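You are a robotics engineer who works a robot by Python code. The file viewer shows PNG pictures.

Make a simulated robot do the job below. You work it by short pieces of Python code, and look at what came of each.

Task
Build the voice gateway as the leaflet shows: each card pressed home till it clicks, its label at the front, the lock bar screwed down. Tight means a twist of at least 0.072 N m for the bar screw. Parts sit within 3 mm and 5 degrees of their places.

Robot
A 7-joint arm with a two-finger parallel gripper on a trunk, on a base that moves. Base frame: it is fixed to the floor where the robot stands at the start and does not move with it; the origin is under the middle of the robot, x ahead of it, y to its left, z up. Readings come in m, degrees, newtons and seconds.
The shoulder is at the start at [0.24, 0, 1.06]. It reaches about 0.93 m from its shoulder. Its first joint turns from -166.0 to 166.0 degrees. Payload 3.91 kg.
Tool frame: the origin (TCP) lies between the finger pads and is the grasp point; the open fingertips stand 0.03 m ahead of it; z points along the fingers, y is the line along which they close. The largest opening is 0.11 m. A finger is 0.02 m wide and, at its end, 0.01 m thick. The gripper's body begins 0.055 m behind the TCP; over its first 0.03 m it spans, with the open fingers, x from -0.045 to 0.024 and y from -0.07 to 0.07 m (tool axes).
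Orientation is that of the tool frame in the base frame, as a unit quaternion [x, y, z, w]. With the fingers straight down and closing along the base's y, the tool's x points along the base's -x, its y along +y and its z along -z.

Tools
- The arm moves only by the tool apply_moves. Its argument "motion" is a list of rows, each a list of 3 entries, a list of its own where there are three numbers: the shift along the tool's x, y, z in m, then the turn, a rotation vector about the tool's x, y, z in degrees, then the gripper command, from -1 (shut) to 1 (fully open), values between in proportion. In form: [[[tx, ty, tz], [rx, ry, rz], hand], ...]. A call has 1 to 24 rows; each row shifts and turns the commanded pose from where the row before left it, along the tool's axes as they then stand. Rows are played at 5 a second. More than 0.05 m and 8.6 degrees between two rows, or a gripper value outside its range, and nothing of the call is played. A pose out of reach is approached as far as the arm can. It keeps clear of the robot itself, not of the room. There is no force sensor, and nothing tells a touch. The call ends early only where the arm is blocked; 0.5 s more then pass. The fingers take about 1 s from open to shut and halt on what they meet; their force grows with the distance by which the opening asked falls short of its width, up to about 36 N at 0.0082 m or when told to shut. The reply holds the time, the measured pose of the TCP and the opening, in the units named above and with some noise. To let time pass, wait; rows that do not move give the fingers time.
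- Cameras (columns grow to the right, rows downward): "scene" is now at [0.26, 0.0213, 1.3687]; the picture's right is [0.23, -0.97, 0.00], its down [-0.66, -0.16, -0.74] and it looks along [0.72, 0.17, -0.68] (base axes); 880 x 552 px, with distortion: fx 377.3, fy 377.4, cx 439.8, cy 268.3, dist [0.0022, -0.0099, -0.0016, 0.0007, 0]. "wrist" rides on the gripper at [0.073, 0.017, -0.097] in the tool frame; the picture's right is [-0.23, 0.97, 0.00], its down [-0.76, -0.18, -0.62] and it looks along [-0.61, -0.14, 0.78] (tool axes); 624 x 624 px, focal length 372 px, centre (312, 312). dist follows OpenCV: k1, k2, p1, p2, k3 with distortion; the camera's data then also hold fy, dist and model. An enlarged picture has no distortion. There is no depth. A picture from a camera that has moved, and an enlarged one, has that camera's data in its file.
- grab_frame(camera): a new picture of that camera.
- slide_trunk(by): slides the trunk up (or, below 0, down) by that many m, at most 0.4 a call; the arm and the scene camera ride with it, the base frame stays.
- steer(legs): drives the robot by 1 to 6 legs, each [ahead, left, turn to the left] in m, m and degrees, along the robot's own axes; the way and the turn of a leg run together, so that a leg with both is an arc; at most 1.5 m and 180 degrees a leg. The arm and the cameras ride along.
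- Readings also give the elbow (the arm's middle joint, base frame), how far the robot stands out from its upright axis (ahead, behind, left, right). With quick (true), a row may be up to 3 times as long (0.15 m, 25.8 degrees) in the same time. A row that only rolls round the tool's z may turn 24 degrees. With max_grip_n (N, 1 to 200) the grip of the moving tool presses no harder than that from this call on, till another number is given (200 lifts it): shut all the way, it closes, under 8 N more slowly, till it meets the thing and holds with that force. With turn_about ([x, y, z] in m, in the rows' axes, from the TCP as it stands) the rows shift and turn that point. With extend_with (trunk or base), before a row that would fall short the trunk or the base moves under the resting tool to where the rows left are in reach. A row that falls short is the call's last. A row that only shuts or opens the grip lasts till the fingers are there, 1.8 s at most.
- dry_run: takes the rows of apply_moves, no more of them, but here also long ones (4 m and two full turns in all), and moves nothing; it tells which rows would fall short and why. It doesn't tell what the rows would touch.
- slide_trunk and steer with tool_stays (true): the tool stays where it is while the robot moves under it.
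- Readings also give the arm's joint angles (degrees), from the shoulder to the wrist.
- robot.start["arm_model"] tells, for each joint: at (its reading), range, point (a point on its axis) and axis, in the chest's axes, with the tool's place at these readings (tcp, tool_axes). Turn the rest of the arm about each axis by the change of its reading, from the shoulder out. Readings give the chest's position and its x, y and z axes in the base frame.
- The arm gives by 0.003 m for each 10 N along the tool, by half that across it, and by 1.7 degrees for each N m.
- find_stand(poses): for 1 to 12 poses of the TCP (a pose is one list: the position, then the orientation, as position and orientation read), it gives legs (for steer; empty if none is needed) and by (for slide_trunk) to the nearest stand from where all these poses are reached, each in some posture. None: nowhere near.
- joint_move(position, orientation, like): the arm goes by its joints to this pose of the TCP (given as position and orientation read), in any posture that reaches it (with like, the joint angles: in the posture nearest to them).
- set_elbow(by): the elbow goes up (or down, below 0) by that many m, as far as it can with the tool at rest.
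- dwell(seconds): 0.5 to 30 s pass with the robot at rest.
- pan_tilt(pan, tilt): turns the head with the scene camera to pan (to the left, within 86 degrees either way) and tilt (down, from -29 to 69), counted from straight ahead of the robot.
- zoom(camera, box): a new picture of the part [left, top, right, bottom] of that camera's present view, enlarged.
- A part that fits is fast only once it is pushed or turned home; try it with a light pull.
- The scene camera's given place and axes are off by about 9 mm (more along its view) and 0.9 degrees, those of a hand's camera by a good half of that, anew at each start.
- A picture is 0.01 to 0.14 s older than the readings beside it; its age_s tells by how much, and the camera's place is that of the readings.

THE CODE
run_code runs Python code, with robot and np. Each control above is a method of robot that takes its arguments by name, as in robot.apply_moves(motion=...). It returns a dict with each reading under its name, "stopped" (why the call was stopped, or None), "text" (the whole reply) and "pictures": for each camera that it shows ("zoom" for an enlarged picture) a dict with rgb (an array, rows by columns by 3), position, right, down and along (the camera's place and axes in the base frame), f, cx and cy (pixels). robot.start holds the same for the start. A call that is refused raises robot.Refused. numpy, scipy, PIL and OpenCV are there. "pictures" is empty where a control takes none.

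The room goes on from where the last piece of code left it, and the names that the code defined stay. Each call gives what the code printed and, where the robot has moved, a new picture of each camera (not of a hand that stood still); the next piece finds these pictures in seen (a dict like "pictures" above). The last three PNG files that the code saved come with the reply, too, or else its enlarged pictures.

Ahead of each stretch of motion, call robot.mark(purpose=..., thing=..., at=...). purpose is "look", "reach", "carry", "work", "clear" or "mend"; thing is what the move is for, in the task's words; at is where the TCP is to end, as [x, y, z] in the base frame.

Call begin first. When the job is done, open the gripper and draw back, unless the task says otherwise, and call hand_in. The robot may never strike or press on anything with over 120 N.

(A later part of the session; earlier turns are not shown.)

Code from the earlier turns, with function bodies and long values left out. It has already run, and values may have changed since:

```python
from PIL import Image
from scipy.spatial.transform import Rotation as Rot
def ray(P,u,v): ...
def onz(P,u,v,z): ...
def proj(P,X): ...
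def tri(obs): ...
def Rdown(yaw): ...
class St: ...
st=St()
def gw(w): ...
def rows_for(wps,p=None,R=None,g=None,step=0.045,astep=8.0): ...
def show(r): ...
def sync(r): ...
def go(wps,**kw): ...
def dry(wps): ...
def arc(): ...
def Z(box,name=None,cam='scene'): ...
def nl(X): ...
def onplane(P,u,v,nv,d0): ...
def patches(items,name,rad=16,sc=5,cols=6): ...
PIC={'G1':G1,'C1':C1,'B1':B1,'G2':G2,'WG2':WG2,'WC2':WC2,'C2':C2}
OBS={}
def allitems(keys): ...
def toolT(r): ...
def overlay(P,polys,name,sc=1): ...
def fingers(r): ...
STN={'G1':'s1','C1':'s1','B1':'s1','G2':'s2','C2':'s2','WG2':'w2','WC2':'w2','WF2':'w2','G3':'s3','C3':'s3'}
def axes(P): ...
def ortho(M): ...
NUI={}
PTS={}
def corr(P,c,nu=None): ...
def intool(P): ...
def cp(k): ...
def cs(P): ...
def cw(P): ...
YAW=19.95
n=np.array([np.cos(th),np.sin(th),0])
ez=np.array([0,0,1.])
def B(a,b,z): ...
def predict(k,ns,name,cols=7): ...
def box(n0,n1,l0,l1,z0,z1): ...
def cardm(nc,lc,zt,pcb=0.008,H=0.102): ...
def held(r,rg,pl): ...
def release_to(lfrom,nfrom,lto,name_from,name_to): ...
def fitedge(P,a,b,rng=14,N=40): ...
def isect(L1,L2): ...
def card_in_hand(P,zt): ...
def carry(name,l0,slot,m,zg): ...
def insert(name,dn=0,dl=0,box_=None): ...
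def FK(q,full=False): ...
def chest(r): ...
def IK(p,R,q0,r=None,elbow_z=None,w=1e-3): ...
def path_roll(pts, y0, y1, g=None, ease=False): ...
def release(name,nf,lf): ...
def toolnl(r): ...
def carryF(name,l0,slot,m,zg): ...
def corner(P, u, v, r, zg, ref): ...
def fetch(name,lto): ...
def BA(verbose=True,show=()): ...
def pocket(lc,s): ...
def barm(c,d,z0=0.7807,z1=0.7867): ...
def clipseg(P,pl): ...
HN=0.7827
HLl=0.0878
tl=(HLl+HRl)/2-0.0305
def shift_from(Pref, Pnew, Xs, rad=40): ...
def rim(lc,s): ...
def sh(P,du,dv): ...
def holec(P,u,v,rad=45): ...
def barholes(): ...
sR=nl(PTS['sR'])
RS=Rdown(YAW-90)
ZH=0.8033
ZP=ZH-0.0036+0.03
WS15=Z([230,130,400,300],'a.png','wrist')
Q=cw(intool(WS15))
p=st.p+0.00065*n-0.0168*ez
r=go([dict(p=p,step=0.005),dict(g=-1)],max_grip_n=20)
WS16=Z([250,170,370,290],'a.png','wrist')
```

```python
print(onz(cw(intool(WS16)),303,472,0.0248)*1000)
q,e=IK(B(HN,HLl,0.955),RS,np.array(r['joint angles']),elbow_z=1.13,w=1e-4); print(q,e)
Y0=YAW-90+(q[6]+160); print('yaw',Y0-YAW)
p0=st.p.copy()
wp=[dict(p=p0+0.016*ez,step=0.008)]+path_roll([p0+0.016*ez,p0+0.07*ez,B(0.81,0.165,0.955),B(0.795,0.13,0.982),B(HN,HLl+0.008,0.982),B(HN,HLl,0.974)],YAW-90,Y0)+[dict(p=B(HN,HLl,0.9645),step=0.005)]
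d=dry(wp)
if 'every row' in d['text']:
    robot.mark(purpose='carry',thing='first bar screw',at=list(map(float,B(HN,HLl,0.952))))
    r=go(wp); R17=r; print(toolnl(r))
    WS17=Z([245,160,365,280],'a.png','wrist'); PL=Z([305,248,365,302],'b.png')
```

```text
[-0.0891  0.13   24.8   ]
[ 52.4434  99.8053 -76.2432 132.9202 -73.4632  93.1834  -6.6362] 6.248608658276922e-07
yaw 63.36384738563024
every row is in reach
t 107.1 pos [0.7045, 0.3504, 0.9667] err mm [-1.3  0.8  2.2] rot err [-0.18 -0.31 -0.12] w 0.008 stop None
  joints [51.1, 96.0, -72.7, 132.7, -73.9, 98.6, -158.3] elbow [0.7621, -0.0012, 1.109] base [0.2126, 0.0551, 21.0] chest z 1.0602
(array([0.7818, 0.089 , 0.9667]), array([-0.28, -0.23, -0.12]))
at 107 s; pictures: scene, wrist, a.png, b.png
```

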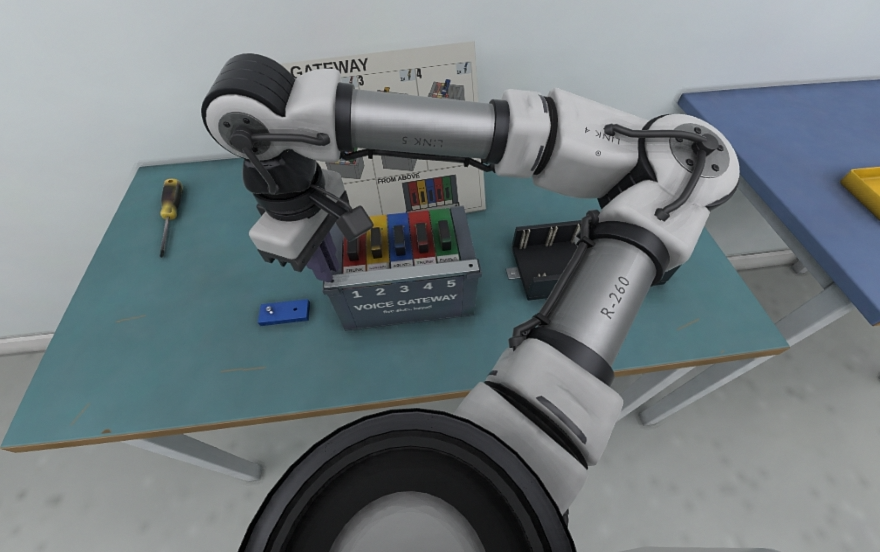

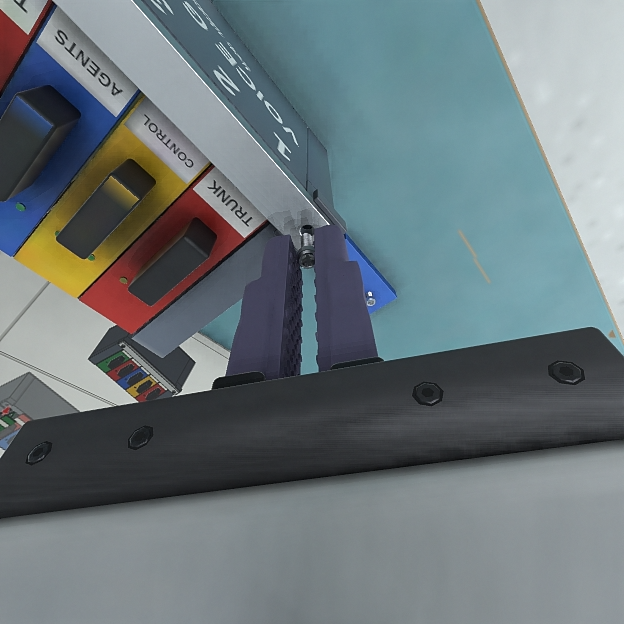

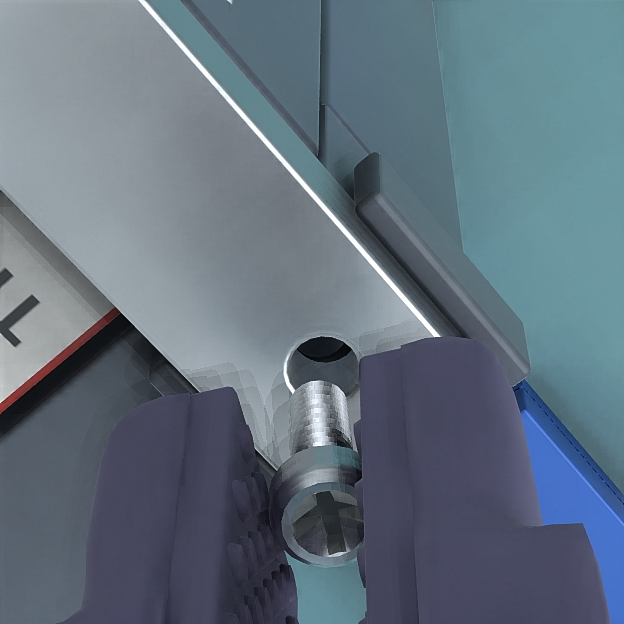

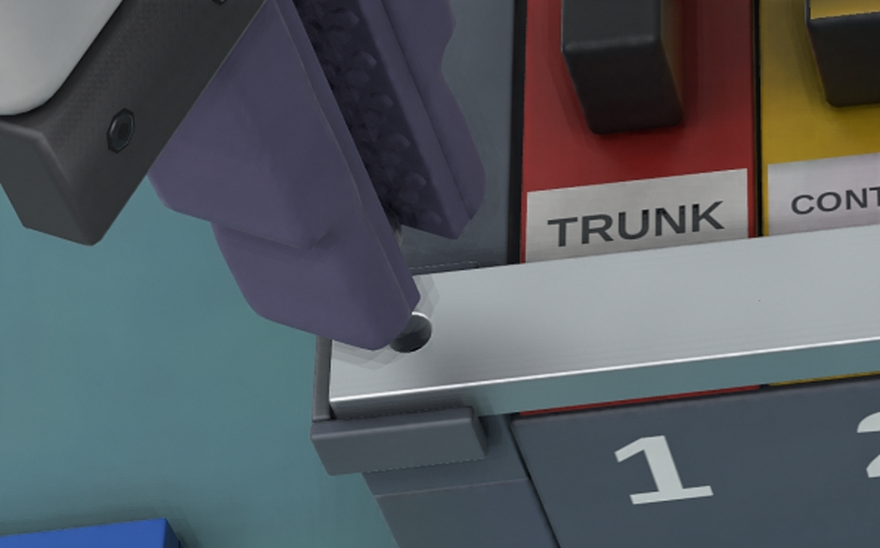

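```python
def circ(c,rad,N=36): return [np.array(c)+rad*np.array([np.cos(a),np.sin(a),0]) for a in np.linspace(0,2*np.pi,N+1)]
Q=cw(intool(WS17)); zb_=0.9667-0.9153
print('hole in tool',onz(Q,324,373,zb_)*1000,'head',onz(Q,326,525,0.0248)*1000)
overlay(Q,[circ([0,0,0.0248],0.0039),circ([0,0,0.0288],0.0048),circ([0,0,0.0448],0.0025),circ([0,0,zb_],0.0032),circ([0,0,zb_+0.008],0.0027)],'a.png',3)
Image.open('a.png').crop((660,900,1300,1800)).save('a.png')
```

```text
hole in tool [-0.8997 -0.4935 51.4   ] head [-0.1205 -0.1101 24.8   ]
at 107 s; pictures: a.png
```

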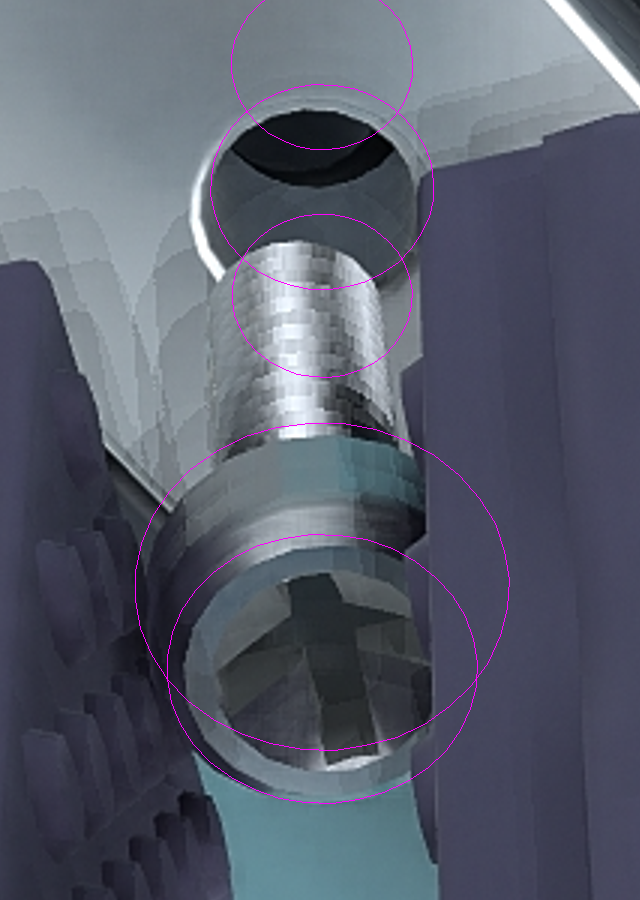

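```python
r=go([dict(p=B(HN+0.0003,HLl,0.9555),step=0.003)]); print(toolnl(r))
WS18=Z([265,195,355,285],'a.png','wrist')
```

```text
t 108.2 pos [0.7055, 0.349, 0.956] err mm [-0.6 -0.7  0.5] rot err [-0.18 -0.31 -0.12] w 0.008 stop None
  joints [51.0, 95.4, -74.0, 133.0, -75.2, 98.1, -158.3] elbow [0.7599, -0.0036, 1.1039] base [0.2126, 0.0551, 21.0] chest z 1.0602
(array([0.7822, 0.0873, 0.956 ]), array([-0.28, -0.23, -0.12]))
at 108 s; pictures: scene, wrist, a.png
```

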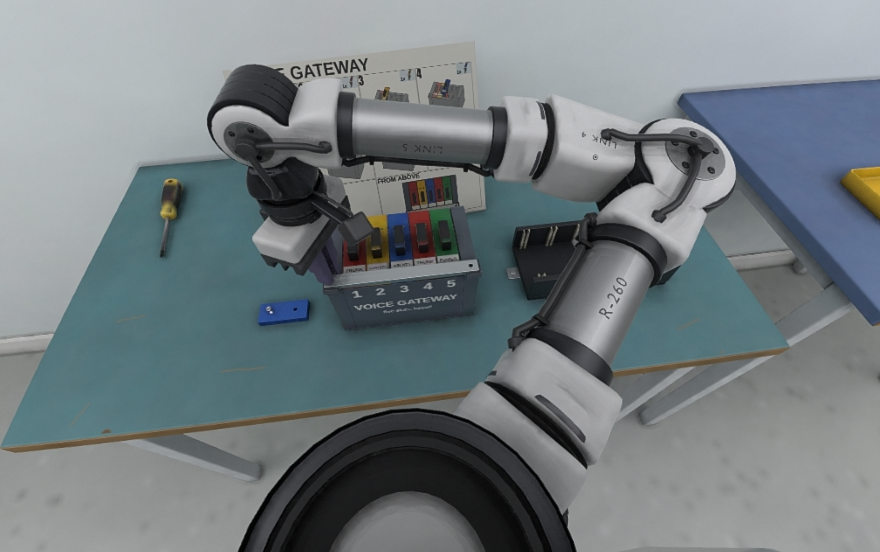

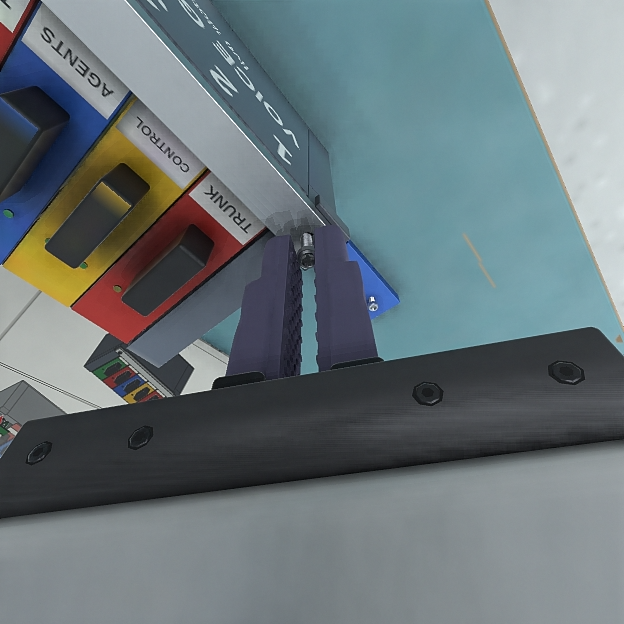

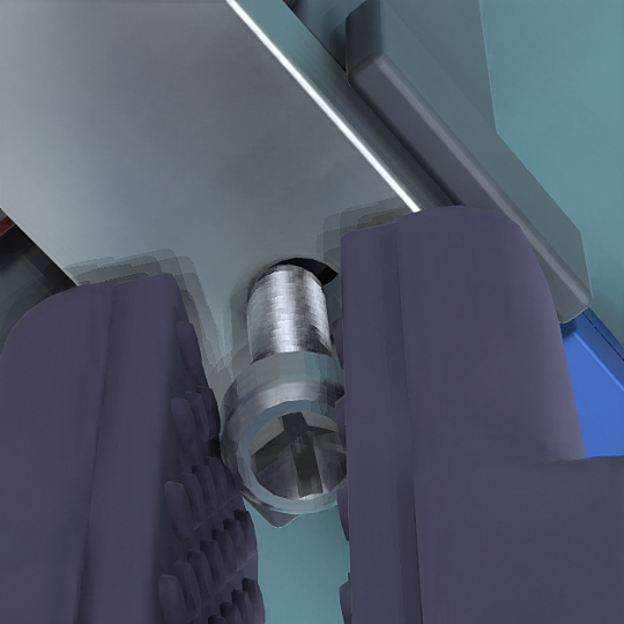

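```python
Q=cw(intool(WS18)); zb_=0.956-0.9153
overlay(Q,[circ([0,0,0.0248],0.0036),circ([0,0,0.0288],0.0046),circ([0,0,0.043],0.0025),circ([0,0,zb_],0.0032)],'a.png',3)
Image.open('a.png').crop((600,660,1200,1600)).save('a.png')
WG18=Z([0,0,340,380],None,'wrist'); 
# labels and plates give the true height of the hand: card pitch is 34 mm
Image.fromarray(WG18['rgb']).save('b.png')
```

```text
at 108 s; pictures: a.png, b.png
```

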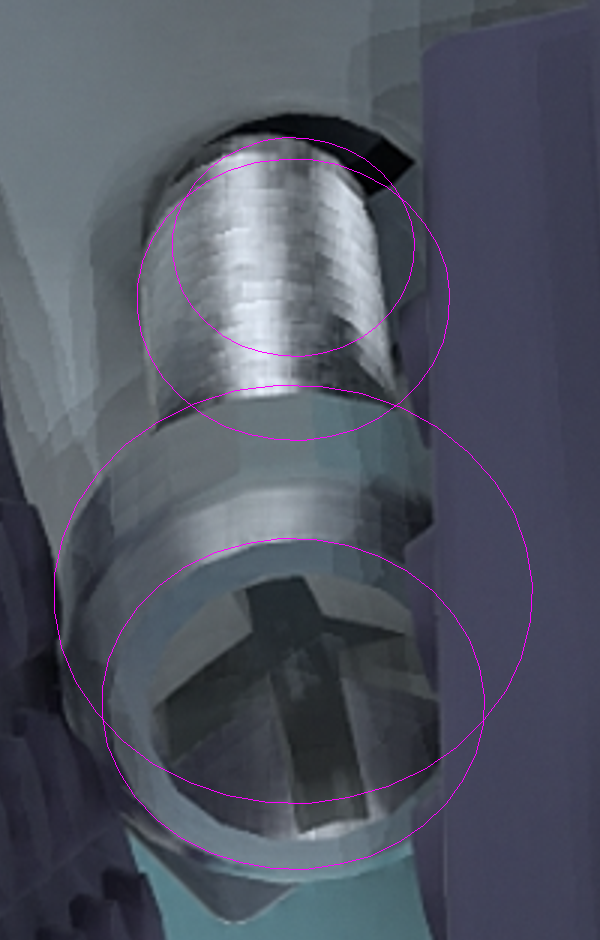

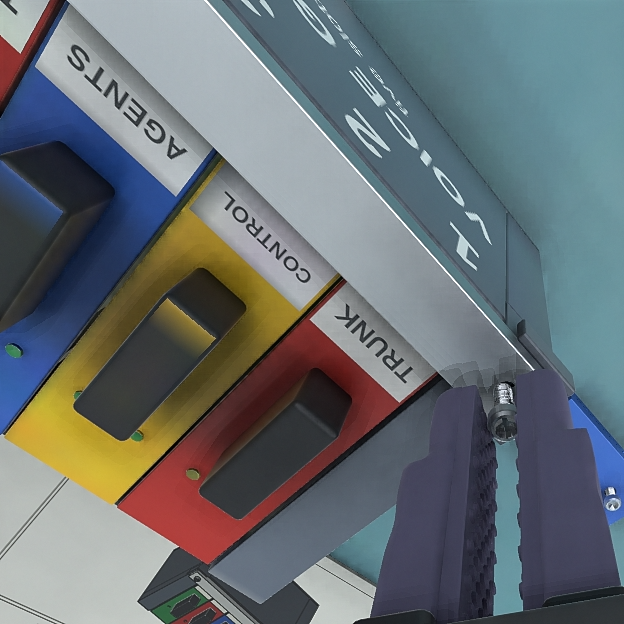

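```python
dxy=st.R.apply([0.0007,0.0002,0]); p=st.p+dxy
r=go([dict(p=p-0.001*ez),dict(p=p-0.007*ez,step=0.002)]); print(toolnl(r))
WS19=Z([265,195,355,285],None,'wrist')
def ovl(P,r,name,zh=0.0248):
    Q=cw(intool(P)); zb_=r['position'][2]-0.9153
    overlay(Q,[circ([0,0,zh],0.0036),circ([0,0,zh+0.004],0.0046),circ([0,0,zb_],0.0032)],name,2)
    Image.open(name).crop((300,400,900,1150)).save(name)
ovl(WS19,r,'a.png')
```

```text
t 109.3 pos [0.706, 0.3494, 0.9494] err mm [0.2 0.4 0.9] rot err [-0.18 -0.31 -0.12] w 0.008 stop None
  joints [51.2, 94.9, -75.0, 133.4, -76.3, 97.6, -158.3] elbow [0.7634, -0.0007, 1.0997] base [0.2126, 0.0551, 21.0] chest z 1.0602
(array([0.7828, 0.0875, 0.9494]), array([-0.28, -0.23, -0.12]))
at 109 s; pictures: scene, wrist, a.png
```

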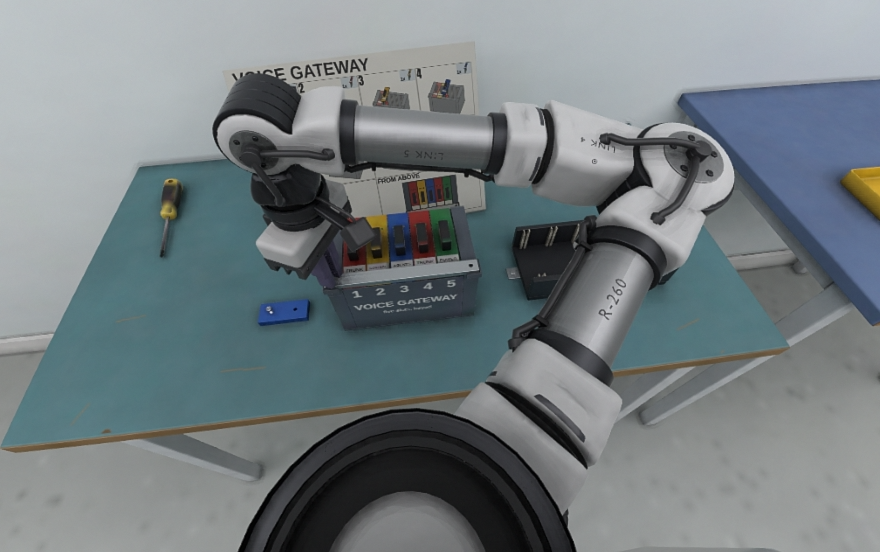

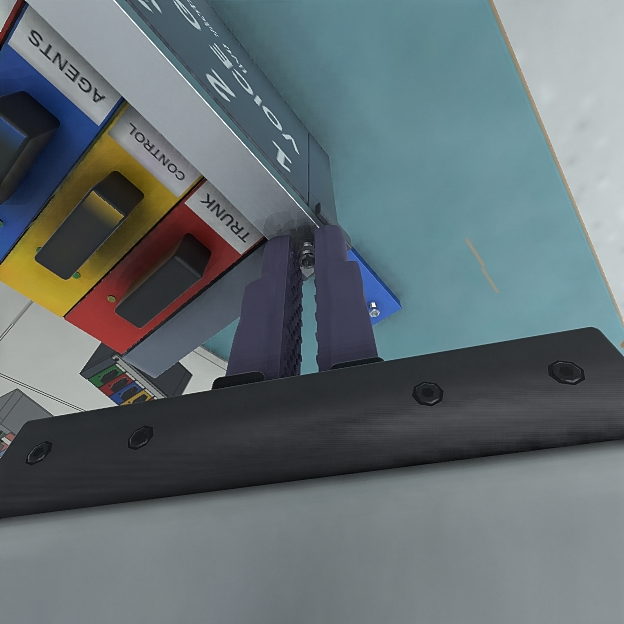

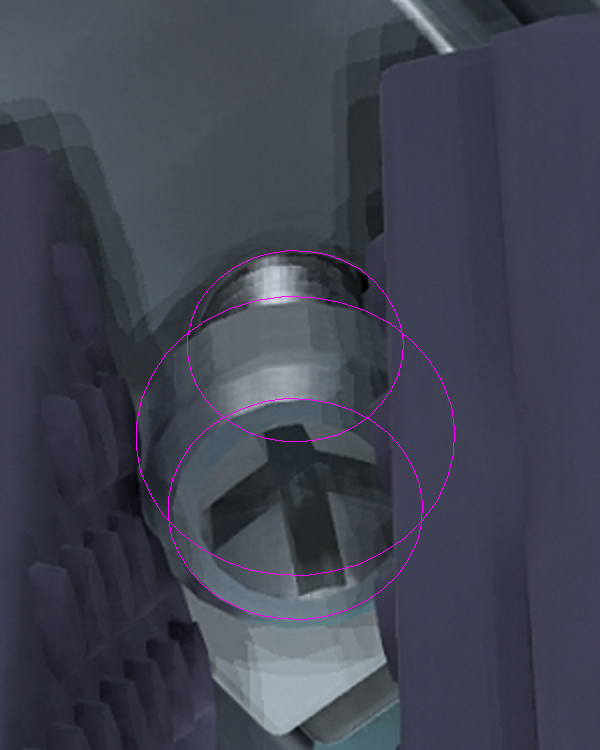

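```python
r=go([dict(p=st.p-0.0025*ez,step=0.0013)]); print(toolnl(r))
WS20=Z([265,195,355,285],None,'wrist'); ovl(WS20,r,'a.png')
```

```text
t 109.9 pos [0.7053, 0.3482, 0.9484] err mm [-0.5 -0.8  2.4] rot err [-0.18 -0.31 -0.12] w 0.008 stop None
  joints [51.2, 94.7, -75.3, 133.4, -76.6, 97.5, -158.3] elbow [0.7658, -0.0053, 1.0961] base [0.2126, 0.0551, 21.0] chest z 1.0603
(array([0.7818, 0.0867, 0.9484]), array([-0.28, -0.23, -0.12]))
at 110 s; pictures: scene, wrist, a.png
```

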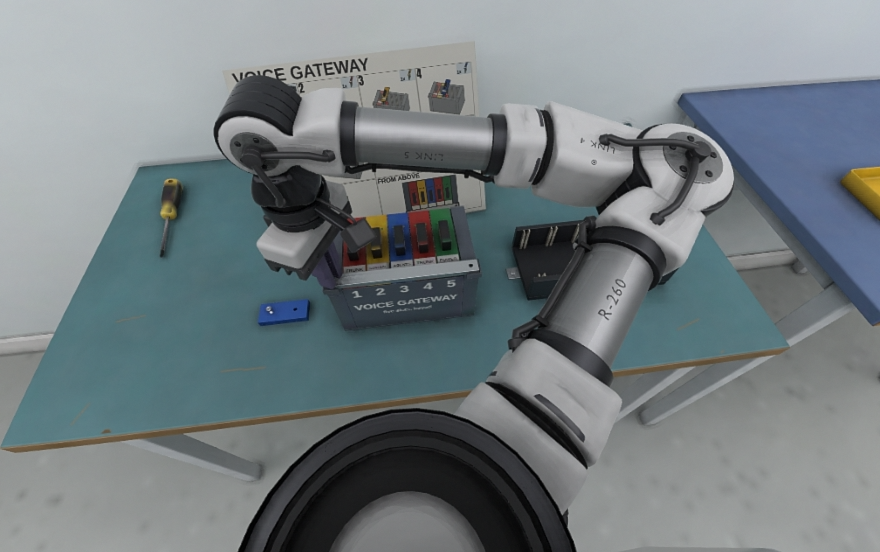

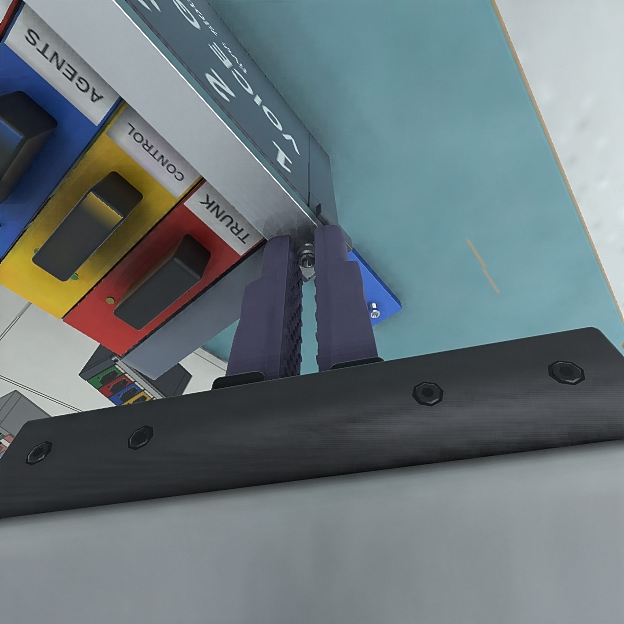

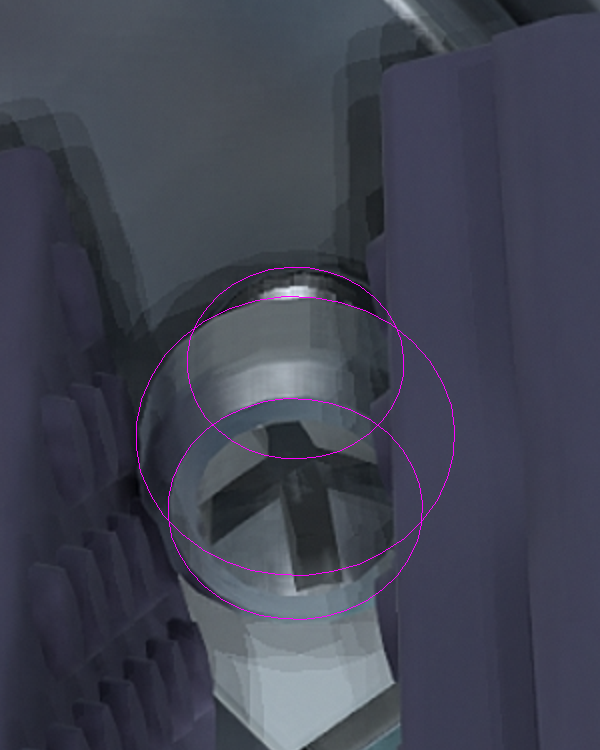

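```python
def rollrows(deg,g,step=23.5):
    N=int(np.ceil(abs(deg)/step)); return [[[0,0,0],[0,0,deg/N],g] for _ in range(N)]
def play(rows,**kw):
    for i in range(0,len(rows),24):
        ch=rows[i:i+24]; r=robot.apply_moves(motion=ch,**kw); st.last=r
        if r['stopped']: print('STOPPED',r['text']); sync(r); return r
        for t,rv,g in ch: st.p=st.p+st.R.apply(t); st.R=st.R*Rot.from_rotvec(np.radians(rv)); st.g=g
    show(r); return r
robot.mark(purpose='work',thing='first bar screw',at=list(map(float,B(HN,HLl,0.946))))
r=play(rollrows(320,-1)); print(toolnl(r)); print(r['text'])
WS21=Z([265,195,355,285],None,'wrist'); ovl(WS21,r,'a.png'); PL=Z([305,248,365,302],'b.png')
```

```text
t 113.2 pos [0.7055, 0.3489, 0.9486] err mm [-0.3 -0.1  2.6] rot err [ 0.26 -0.01 -0.19] w 0.008 stop None
  joints [54.9, 110.6, -81.9, 133.6, -69.6, 81.3, 156.8] elbow [0.7342, -0.0146, 1.1924] base [0.2126, 0.0551, 21.0] chest z 1.0622
(array([0.7822, 0.0872, 0.9486]), array([ 0.24, -0.09, -0.19]))
t: 113.2
position: [0.7055, 0.3489, 0.9486]
orientation: [0.879, -0.476, -0.001, -0.002]
gripper_width: 0.008
joint angles: [54.9, 110.6, -81.9, 133.6, -69.6, 81.3, 156.8]
elbow: [0.7342, -0.0146, 1.1924]
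joints allow a turn about the tool's z of: [20.0, -330.0]
trunk travel left (down, up): [-0.576, 0.106]
robot x, y, heading: [0.2126, 0.0551, 21.0]
stands out: [0.624, 0.34, 0.34, 0.34]
chest position: [0.3435, 0.1106, 1.0622]
chest axes: [[0.9324, 0.3615, -0.0002], [-0.3615, 0.9324, -0.0001], [0.0002, 0.0001, 1.0]]
head pan, tilt: [-8.0, 54.1]
at 113 s; pictures: scene, wrist, a.png, b.png
```

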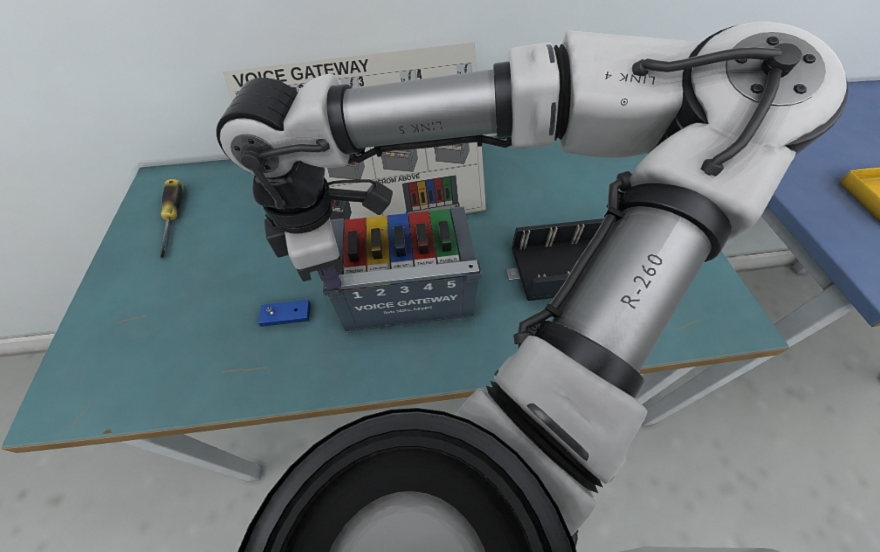

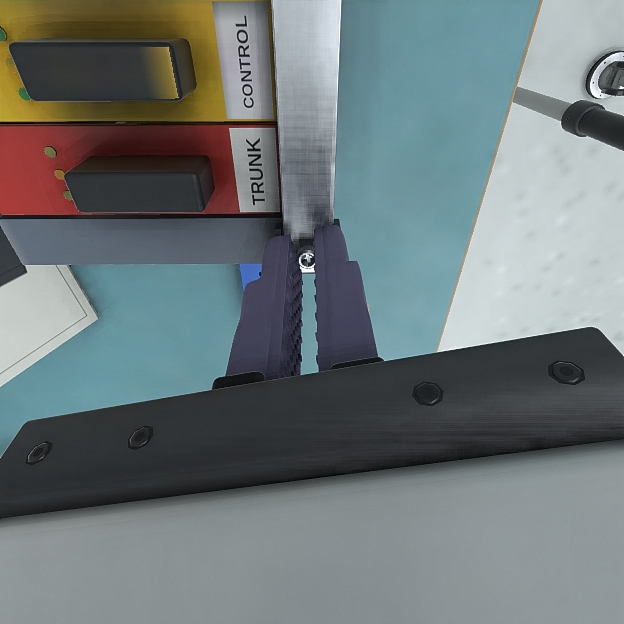

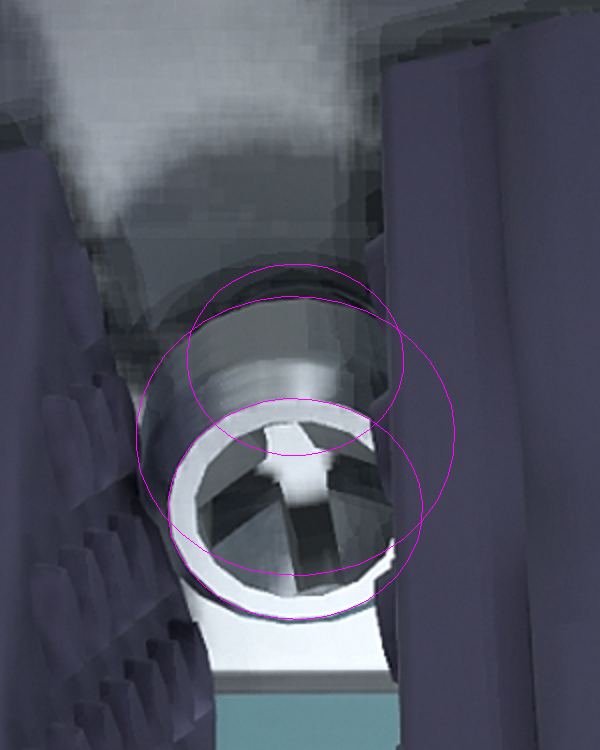

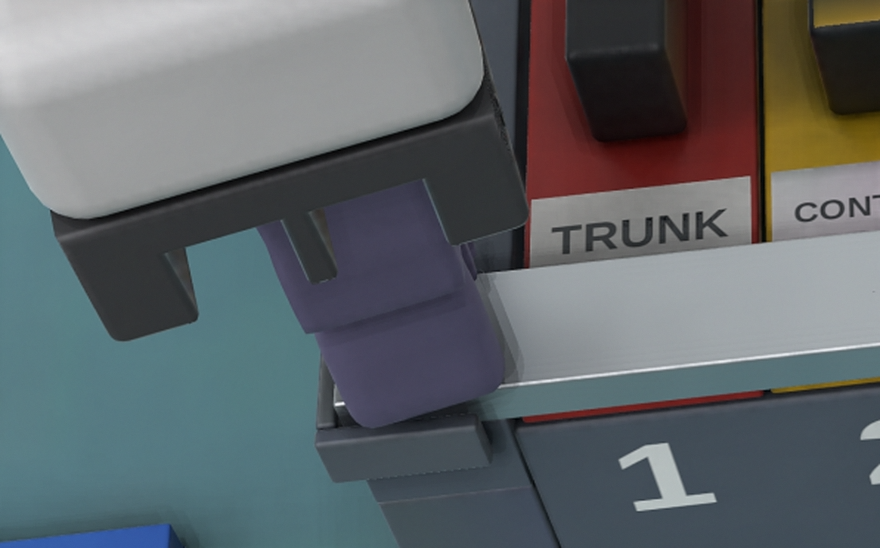

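```python
GOPEN=gw(0.016)
r=play([[[0,0,-0.0015],[0,0,0],GOPEN],[[0,0,0],[0,0,0],GOPEN],[[0,0,0],[0,0,0],GOPEN]]+rollrows(-322,GOPEN)); print(toolnl(r))
WS22=Z([265,195,355,285],None,'wrist'); ovl(WS22,r,'a.png'); PL=Z([305,248,365,302],'b.png'); WG22=Z([0,0,340,380],'c.png','wrist')
```

```text
t 117.0 pos [0.7062, 0.3479, 0.9479] err mm [ 0.4 -1.1  0.4] rot err [ 0.16 -0.17  0.07] w 0.0162 stop None
  joints [51.2, 93.3, -74.4, 133.5, -76.8, 98.7, -160.3] elbow [0.7658, -0.0025, 1.0914] base [0.2126, 0.0551, 21.0] chest z 1.0594
(array([0.7825, 0.0861, 0.9479]), array([ 0.09, -0.21,  0.07]))
at 117 s; pictures: scene, wrist, a.png, b.png, c.png
```

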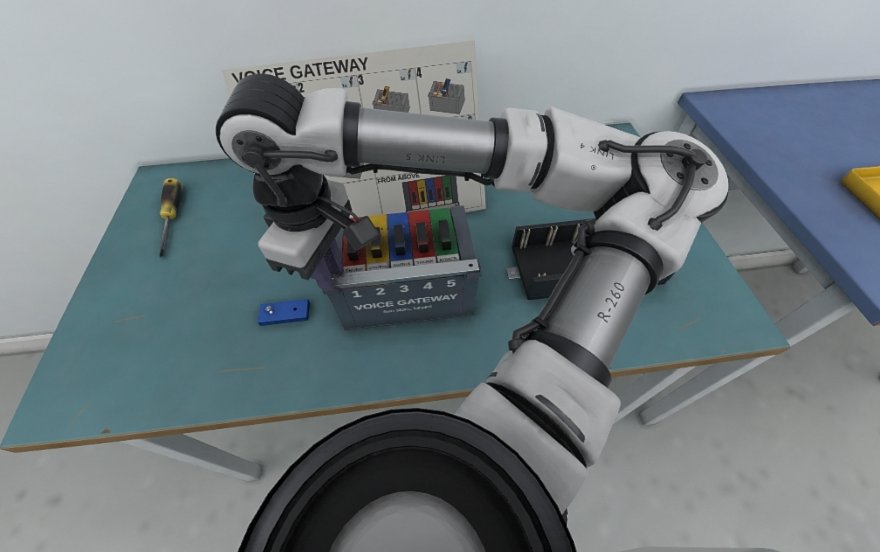

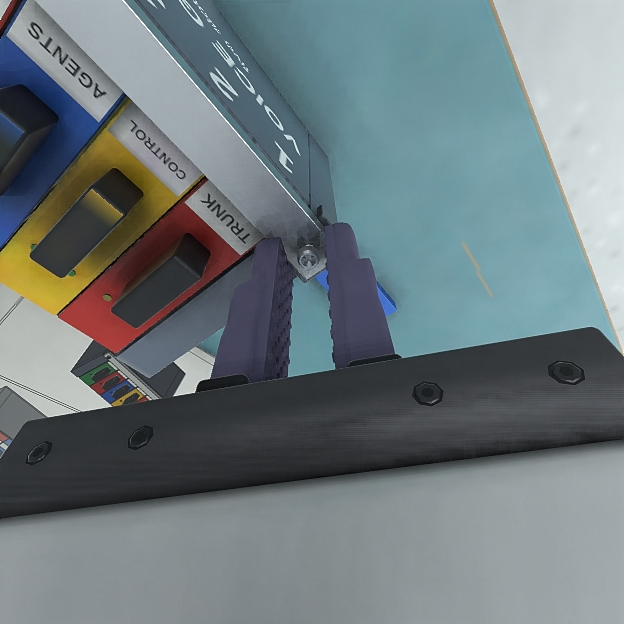

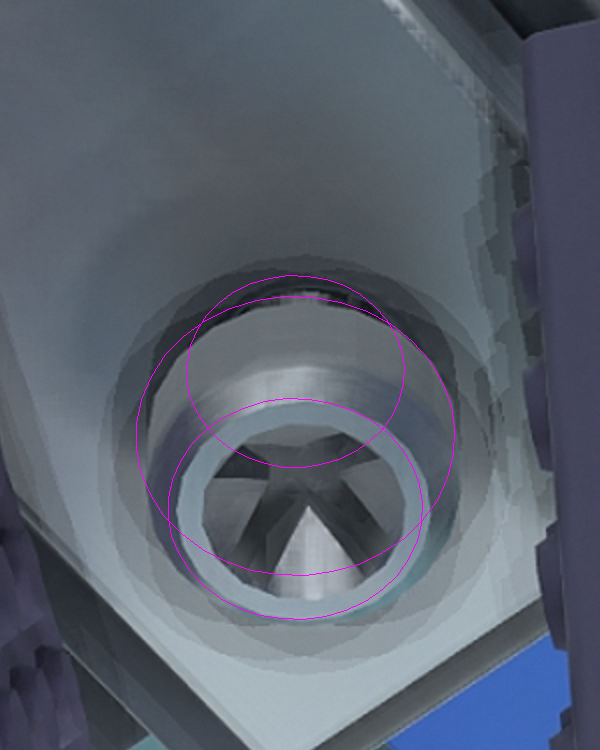

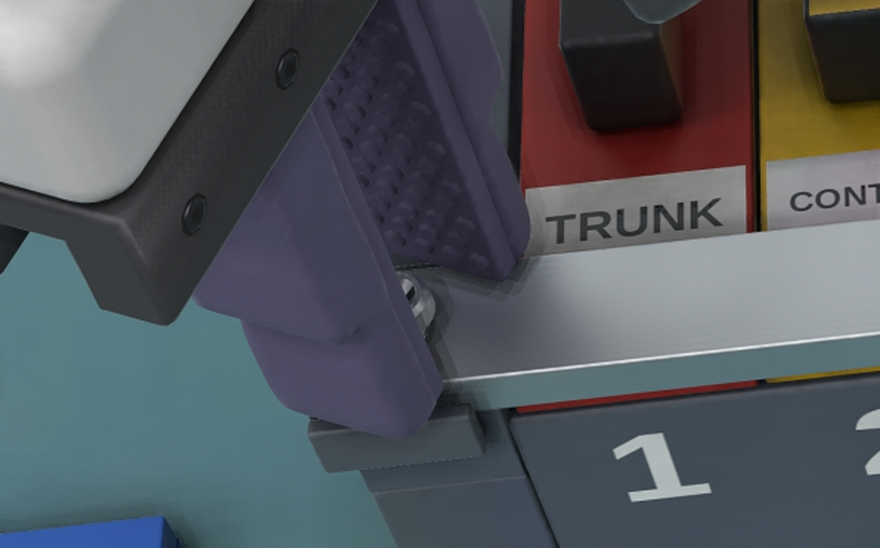

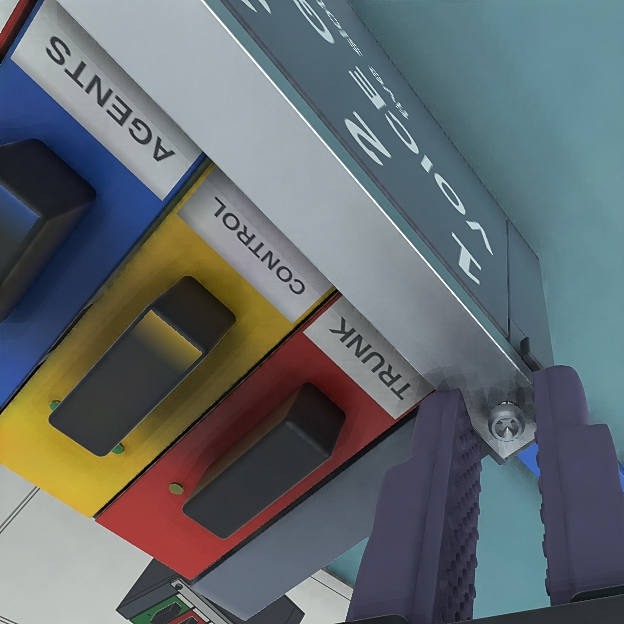

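```python
def stroke(deg=324,back=True,F=20,dz=0.0):
    rows=[[[0,0,0],[0,0,0],-1]]+rollrows(deg,-1)
    r=play(rows,max_grip_n=F); 
    if r['stopped']: return r,None
    Wc=Z([265,195,355,285],None,'wrist'); print('  gripped w',r['gripper_width'])
    if back:
        r=play([[[0,0,0],[0,0,0],GOPEN]]+rollrows(-deg,GOPEN)+([[[0,0,dz],[0,0,0],GOPEN]] if dz else []))
    return r,Wc
def crop(P): return P['rgb'][200:580,150:450]
ims=[crop(WS22)]
for k in range(2):
    r,Wc=stroke(); Wo=Z([265,195,355,285],None,'wrist'); ims+=[crop(Wc),crop(Wo)]
Image.fromarray(np.hstack(ims)).save('a.png'); ovl(Wo,r,'b.png')
```

```text
t 121.3 pos [0.7073, 0.3475, 0.9473] err mm [ 1.5 -1.5 -0.2] rot err [-0.07 -0.36 -0.24] w 0.0081 stop None
  joints [54.5, 109.8, -81.7, 133.6, -70.3, 82.3, 159.3] elbow [0.7373, -0.0089, 1.19] base [0.2125, 0.055, 21.0] chest z 1.0633
  gripped w 0.0081
t 125.5 pos [0.705, 0.3482, 0.9505] err mm [-0.8 -0.8  3. ] rot err [0.09 0.24 0.07] w 0.0162 stop None
  joints [50.9, 92.2, -74.6, 133.6, -77.6, 99.4, -160.1] elbow [0.7651, -0.0025, 1.0845] base [0.2126, 0.0551, 21.0] chest z 1.0649
t 129.7 pos [0.7064, 0.3491, 0.9486] err mm [0.6 0.1 1.1] rot err [-0.11 -0.2  -0.55] w 0.0077 stop None
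  joints [54.5, 109.7, -81.3, 133.4, -70.0, 82.7, 159.5] elbow [0.7372, -0.0116, 1.1887] base [0.2125, 0.055, 21.0] chest z 1.0615
  gripped w 0.0077
t 133.6 pos [0.7057, 0.3476, 0.9498] err mm [-0.1 -1.4  2.3] rot err [ 0.16 -0.01  0.07] w 0.0154 stop None
  joints [51.0, 91.9, -74.4, 133.6, -77.7, 99.7, -160.4] elbow [0.7655, -0.0017, 1.0868] base [0.2125, 0.0551, 21.0] chest z 1.064
at 134 s; pictures: scene, wrist, a.png, b.png
```

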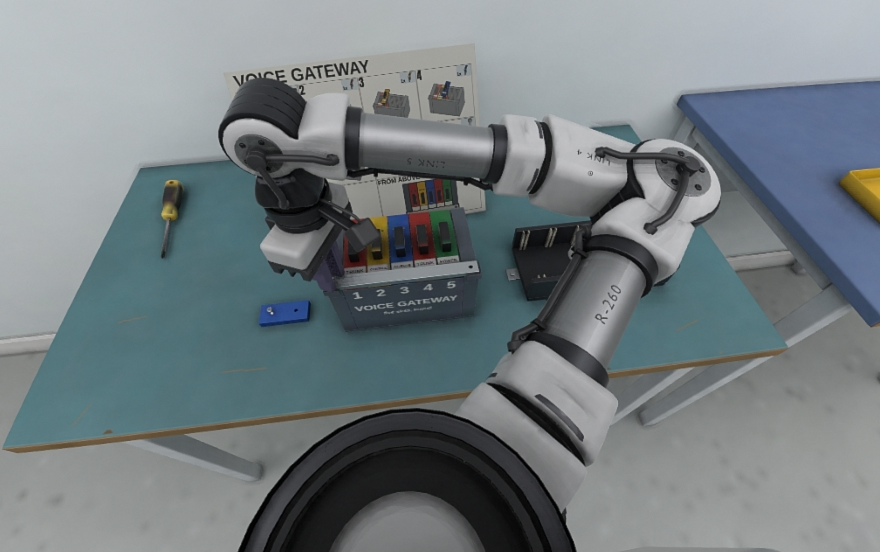

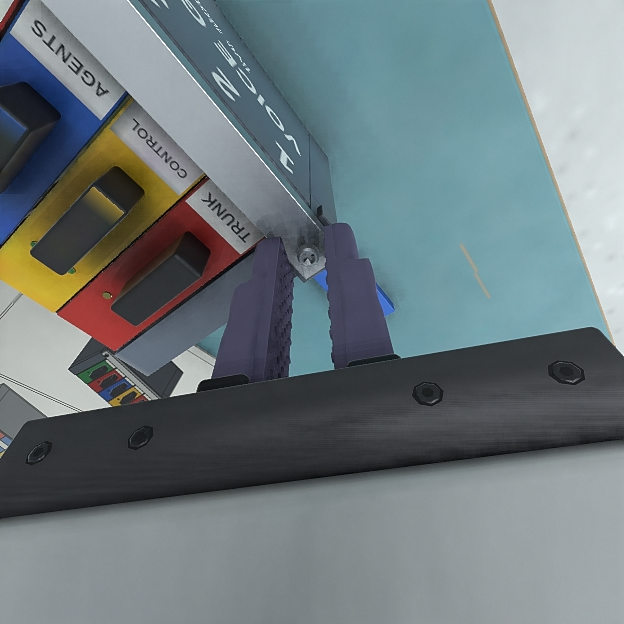

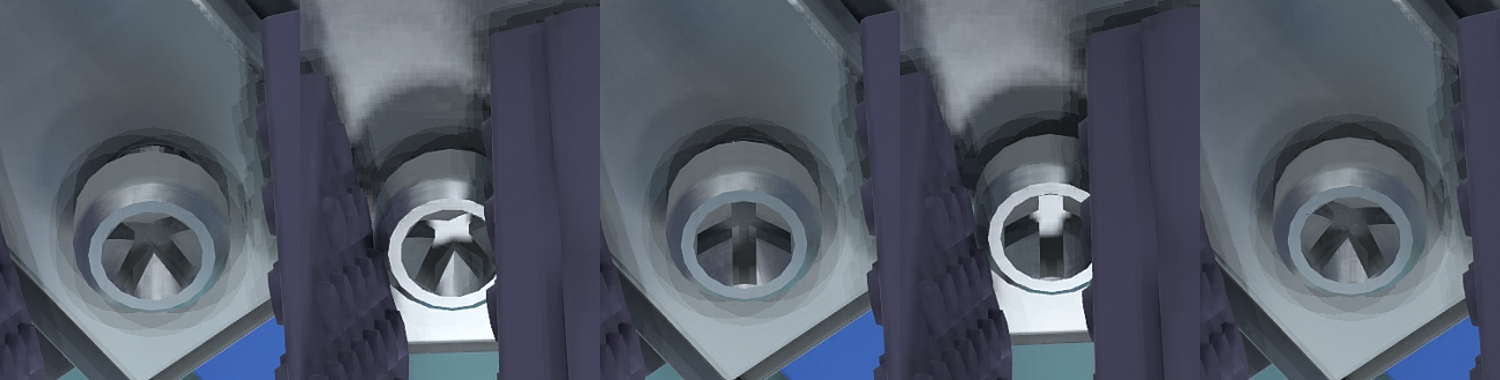

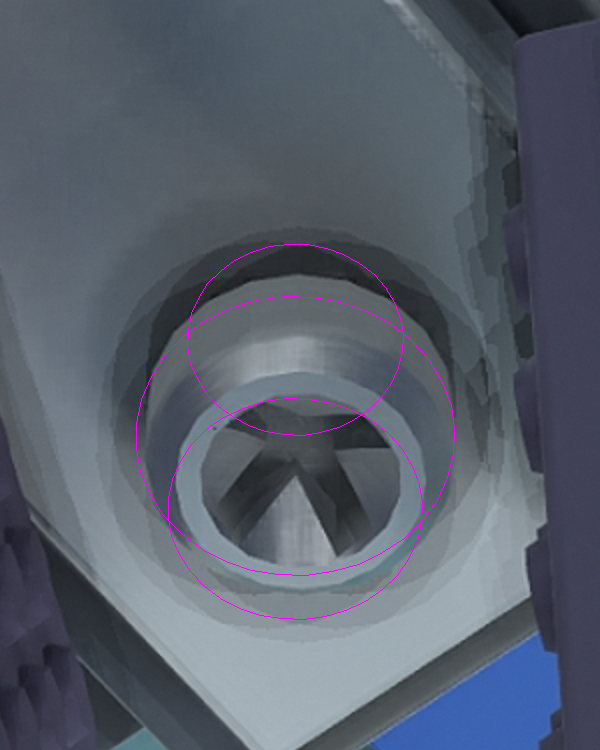

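```python
play([[[0,0,0.0018],[0,0,0],GOPEN]])
ims=[crop(Z([265,195,355,285],None,'wrist'))]
for k in range(2):
    r,Wc=stroke(); Wo=Z([265,195,355,285],None,'wrist'); ims+=[crop(Wc),crop(Wo)]
Image.fromarray(np.hstack(ims)).save('a.png'); ovl(Wo,r,'b.png'); PL=Z([305,258,365,302],'c.png')
```

```text
t 134.2 pos [0.7057, 0.3472, 0.9479] err mm [-0.1 -1.8  2.2] rot err [ 0.08 -0.08 -0.1 ] w 0.0154 stop None
  joints [50.9, 91.9, -74.7, 133.7, -77.9, 99.6, -160.0] elbow [0.7655, -0.0017, 1.0868] base [0.2126, 0.0551, 21.0] chest z 1.0639
t 138.3 pos [0.7063, 0.3489, 0.9466] err mm [ 0.5 -0.1  0.9] rot err [ 0.    0.   -0.14] w 0.0077 stop None
  joints [54.9, 111.2, -82.0, 133.4, -69.2, 81.1, 158.4] elbow [0.7326, -0.0095, 1.1955] base [0.2125, 0.0551, 21.0] chest z 1.0611
  gripped w 0.0077
t 142.2 pos [0.7055, 0.3484, 0.9482] err mm [-0.3 -0.6  2.5] rot err [0.08 0.08 0.07] w 0.016 stop None
  joints [51.3, 93.8, -75.2, 133.6, -76.8, 97.9, -160.5] elbow [0.764, -0.0025, 1.0938] base [0.2126, 0.0551, 21.0] chest z 1.061
t 146.3 pos [0.7063, 0.3489, 0.9455] err mm [ 0.5 -0.1 -0.2] rot err [ 0.09 -0.31 -0.39] w 0.0078 stop None
  joints [54.9, 110.8, -81.8, 133.8, -69.8, 81.3, 159.3] elbow [0.7357, -0.0096, 1.1926] base [0.2125, 0.0551, 21.0] chest z 1.06
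  gripped w 0.0078
t 150.2 pos [0.7046, 0.3493, 0.9477] err mm [-1.2  0.3  2. ] rot err [ 0.16 -0.01  0.39] w 0.0159 stop None
  joints [51.1, 92.8, -75.1, 133.7, -77.5, 98.6, -160.6] elbow [0.7641, -0.0033, 1.0906] base [0.2126, 0.0551, 21.0] chest z 1.0644
at 150 s; pictures: scene, wrist, a.png, b.png, c.png
```

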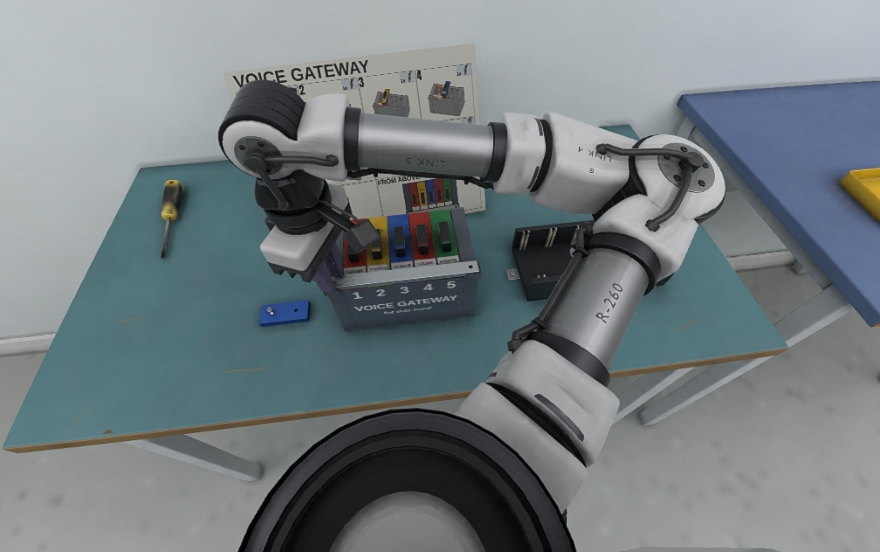

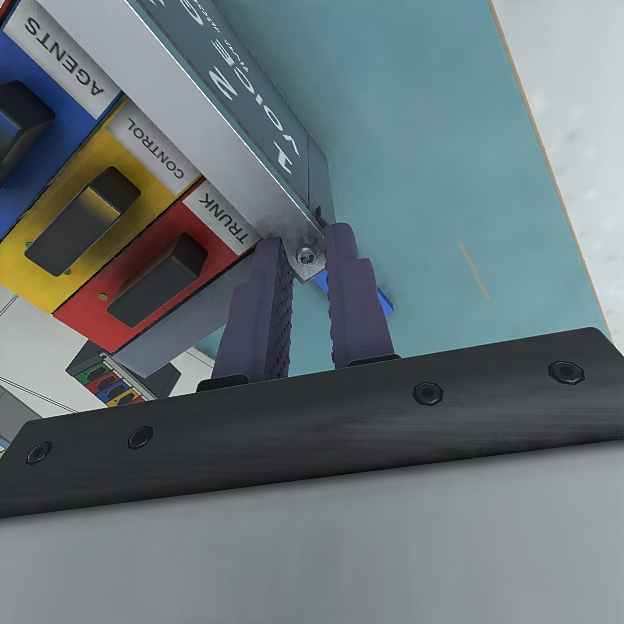

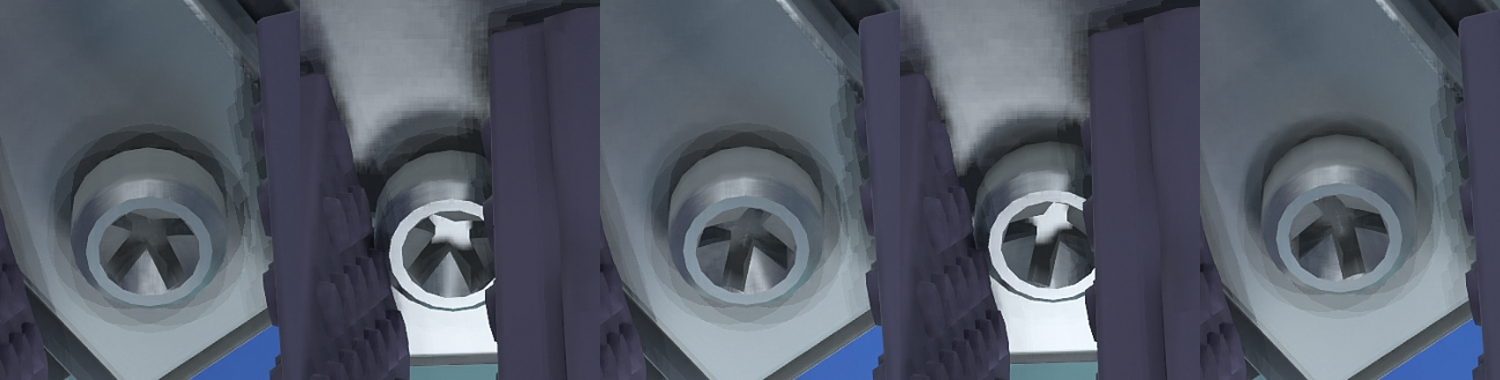

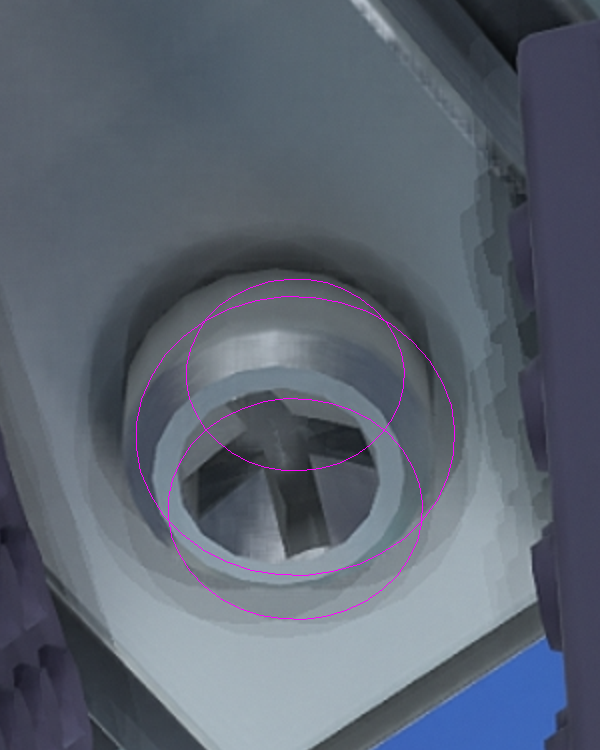

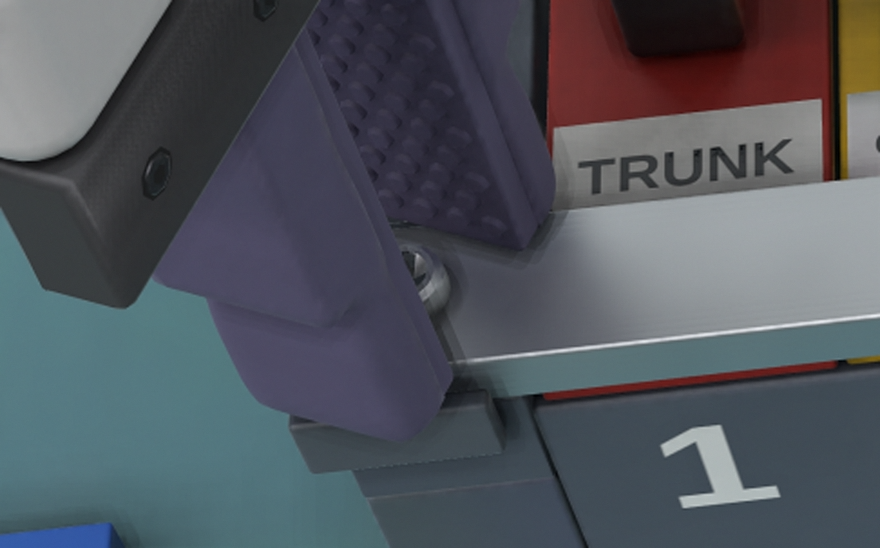

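```python
PR=Z([440,244,490,288],'b.png')
s2_=shift_from(cp('G3'),cs(PR),[B(0.772,-0.077,0.885)]); print(s2_); b=onz(cs(PR),*(holec(PR,515,256)-s2_[0][0]),0.9153); print('right hole offset',(nl(b)-nl(PTS['hR']))[:2]*1000)
if np.linalg.norm((nl(b)-nl(PTS['hR']))[:2])<0.001:
    play([[[0,0,0.001],[0,0,0],GOPEN]])
    ims=[crop(Z([265,195,355,285],None,'wrist'))]
    r,Wc=stroke(back=False,F=25); ims.append(crop(Wc))
    Image.fromarray(np.hstack(ims)).resize((1200,760),Image.BICUBIC).save('a.png')
```

```text
[(array([1, 2]), 0.87)]
right hole offset [-0.2923 -0.0037]
t 150.6 pos [0.7042, 0.3493, 0.9471] err mm [-1.6  0.3  2.4] rot err [0.01 0.16 0.23] w 0.0159 stop None
  joints [51.1, 92.8, -75.2, 133.7, -77.6, 98.5, -160.4] elbow [0.7641, -0.0033, 1.0906] base [0.2125, 0.0551, 21.0] chest z 1.0643
t 154.5 pos [0.7053, 0.3486, 0.9464] err mm [-0.5 -0.4  1.7] rot err [ 0.04 -0.16  0.28] w 0.0082 stop None
  joints [54.4, 109.1, -81.3, 133.6, -70.4, 82.8, 159.1] elbow [0.737, -0.0086, 1.1843] base [0.2126, 0.055, 21.0] chest z 1.0619
  gripped w 0.0082
at 155 s; pictures: scene, wrist, b.png, a.png
```

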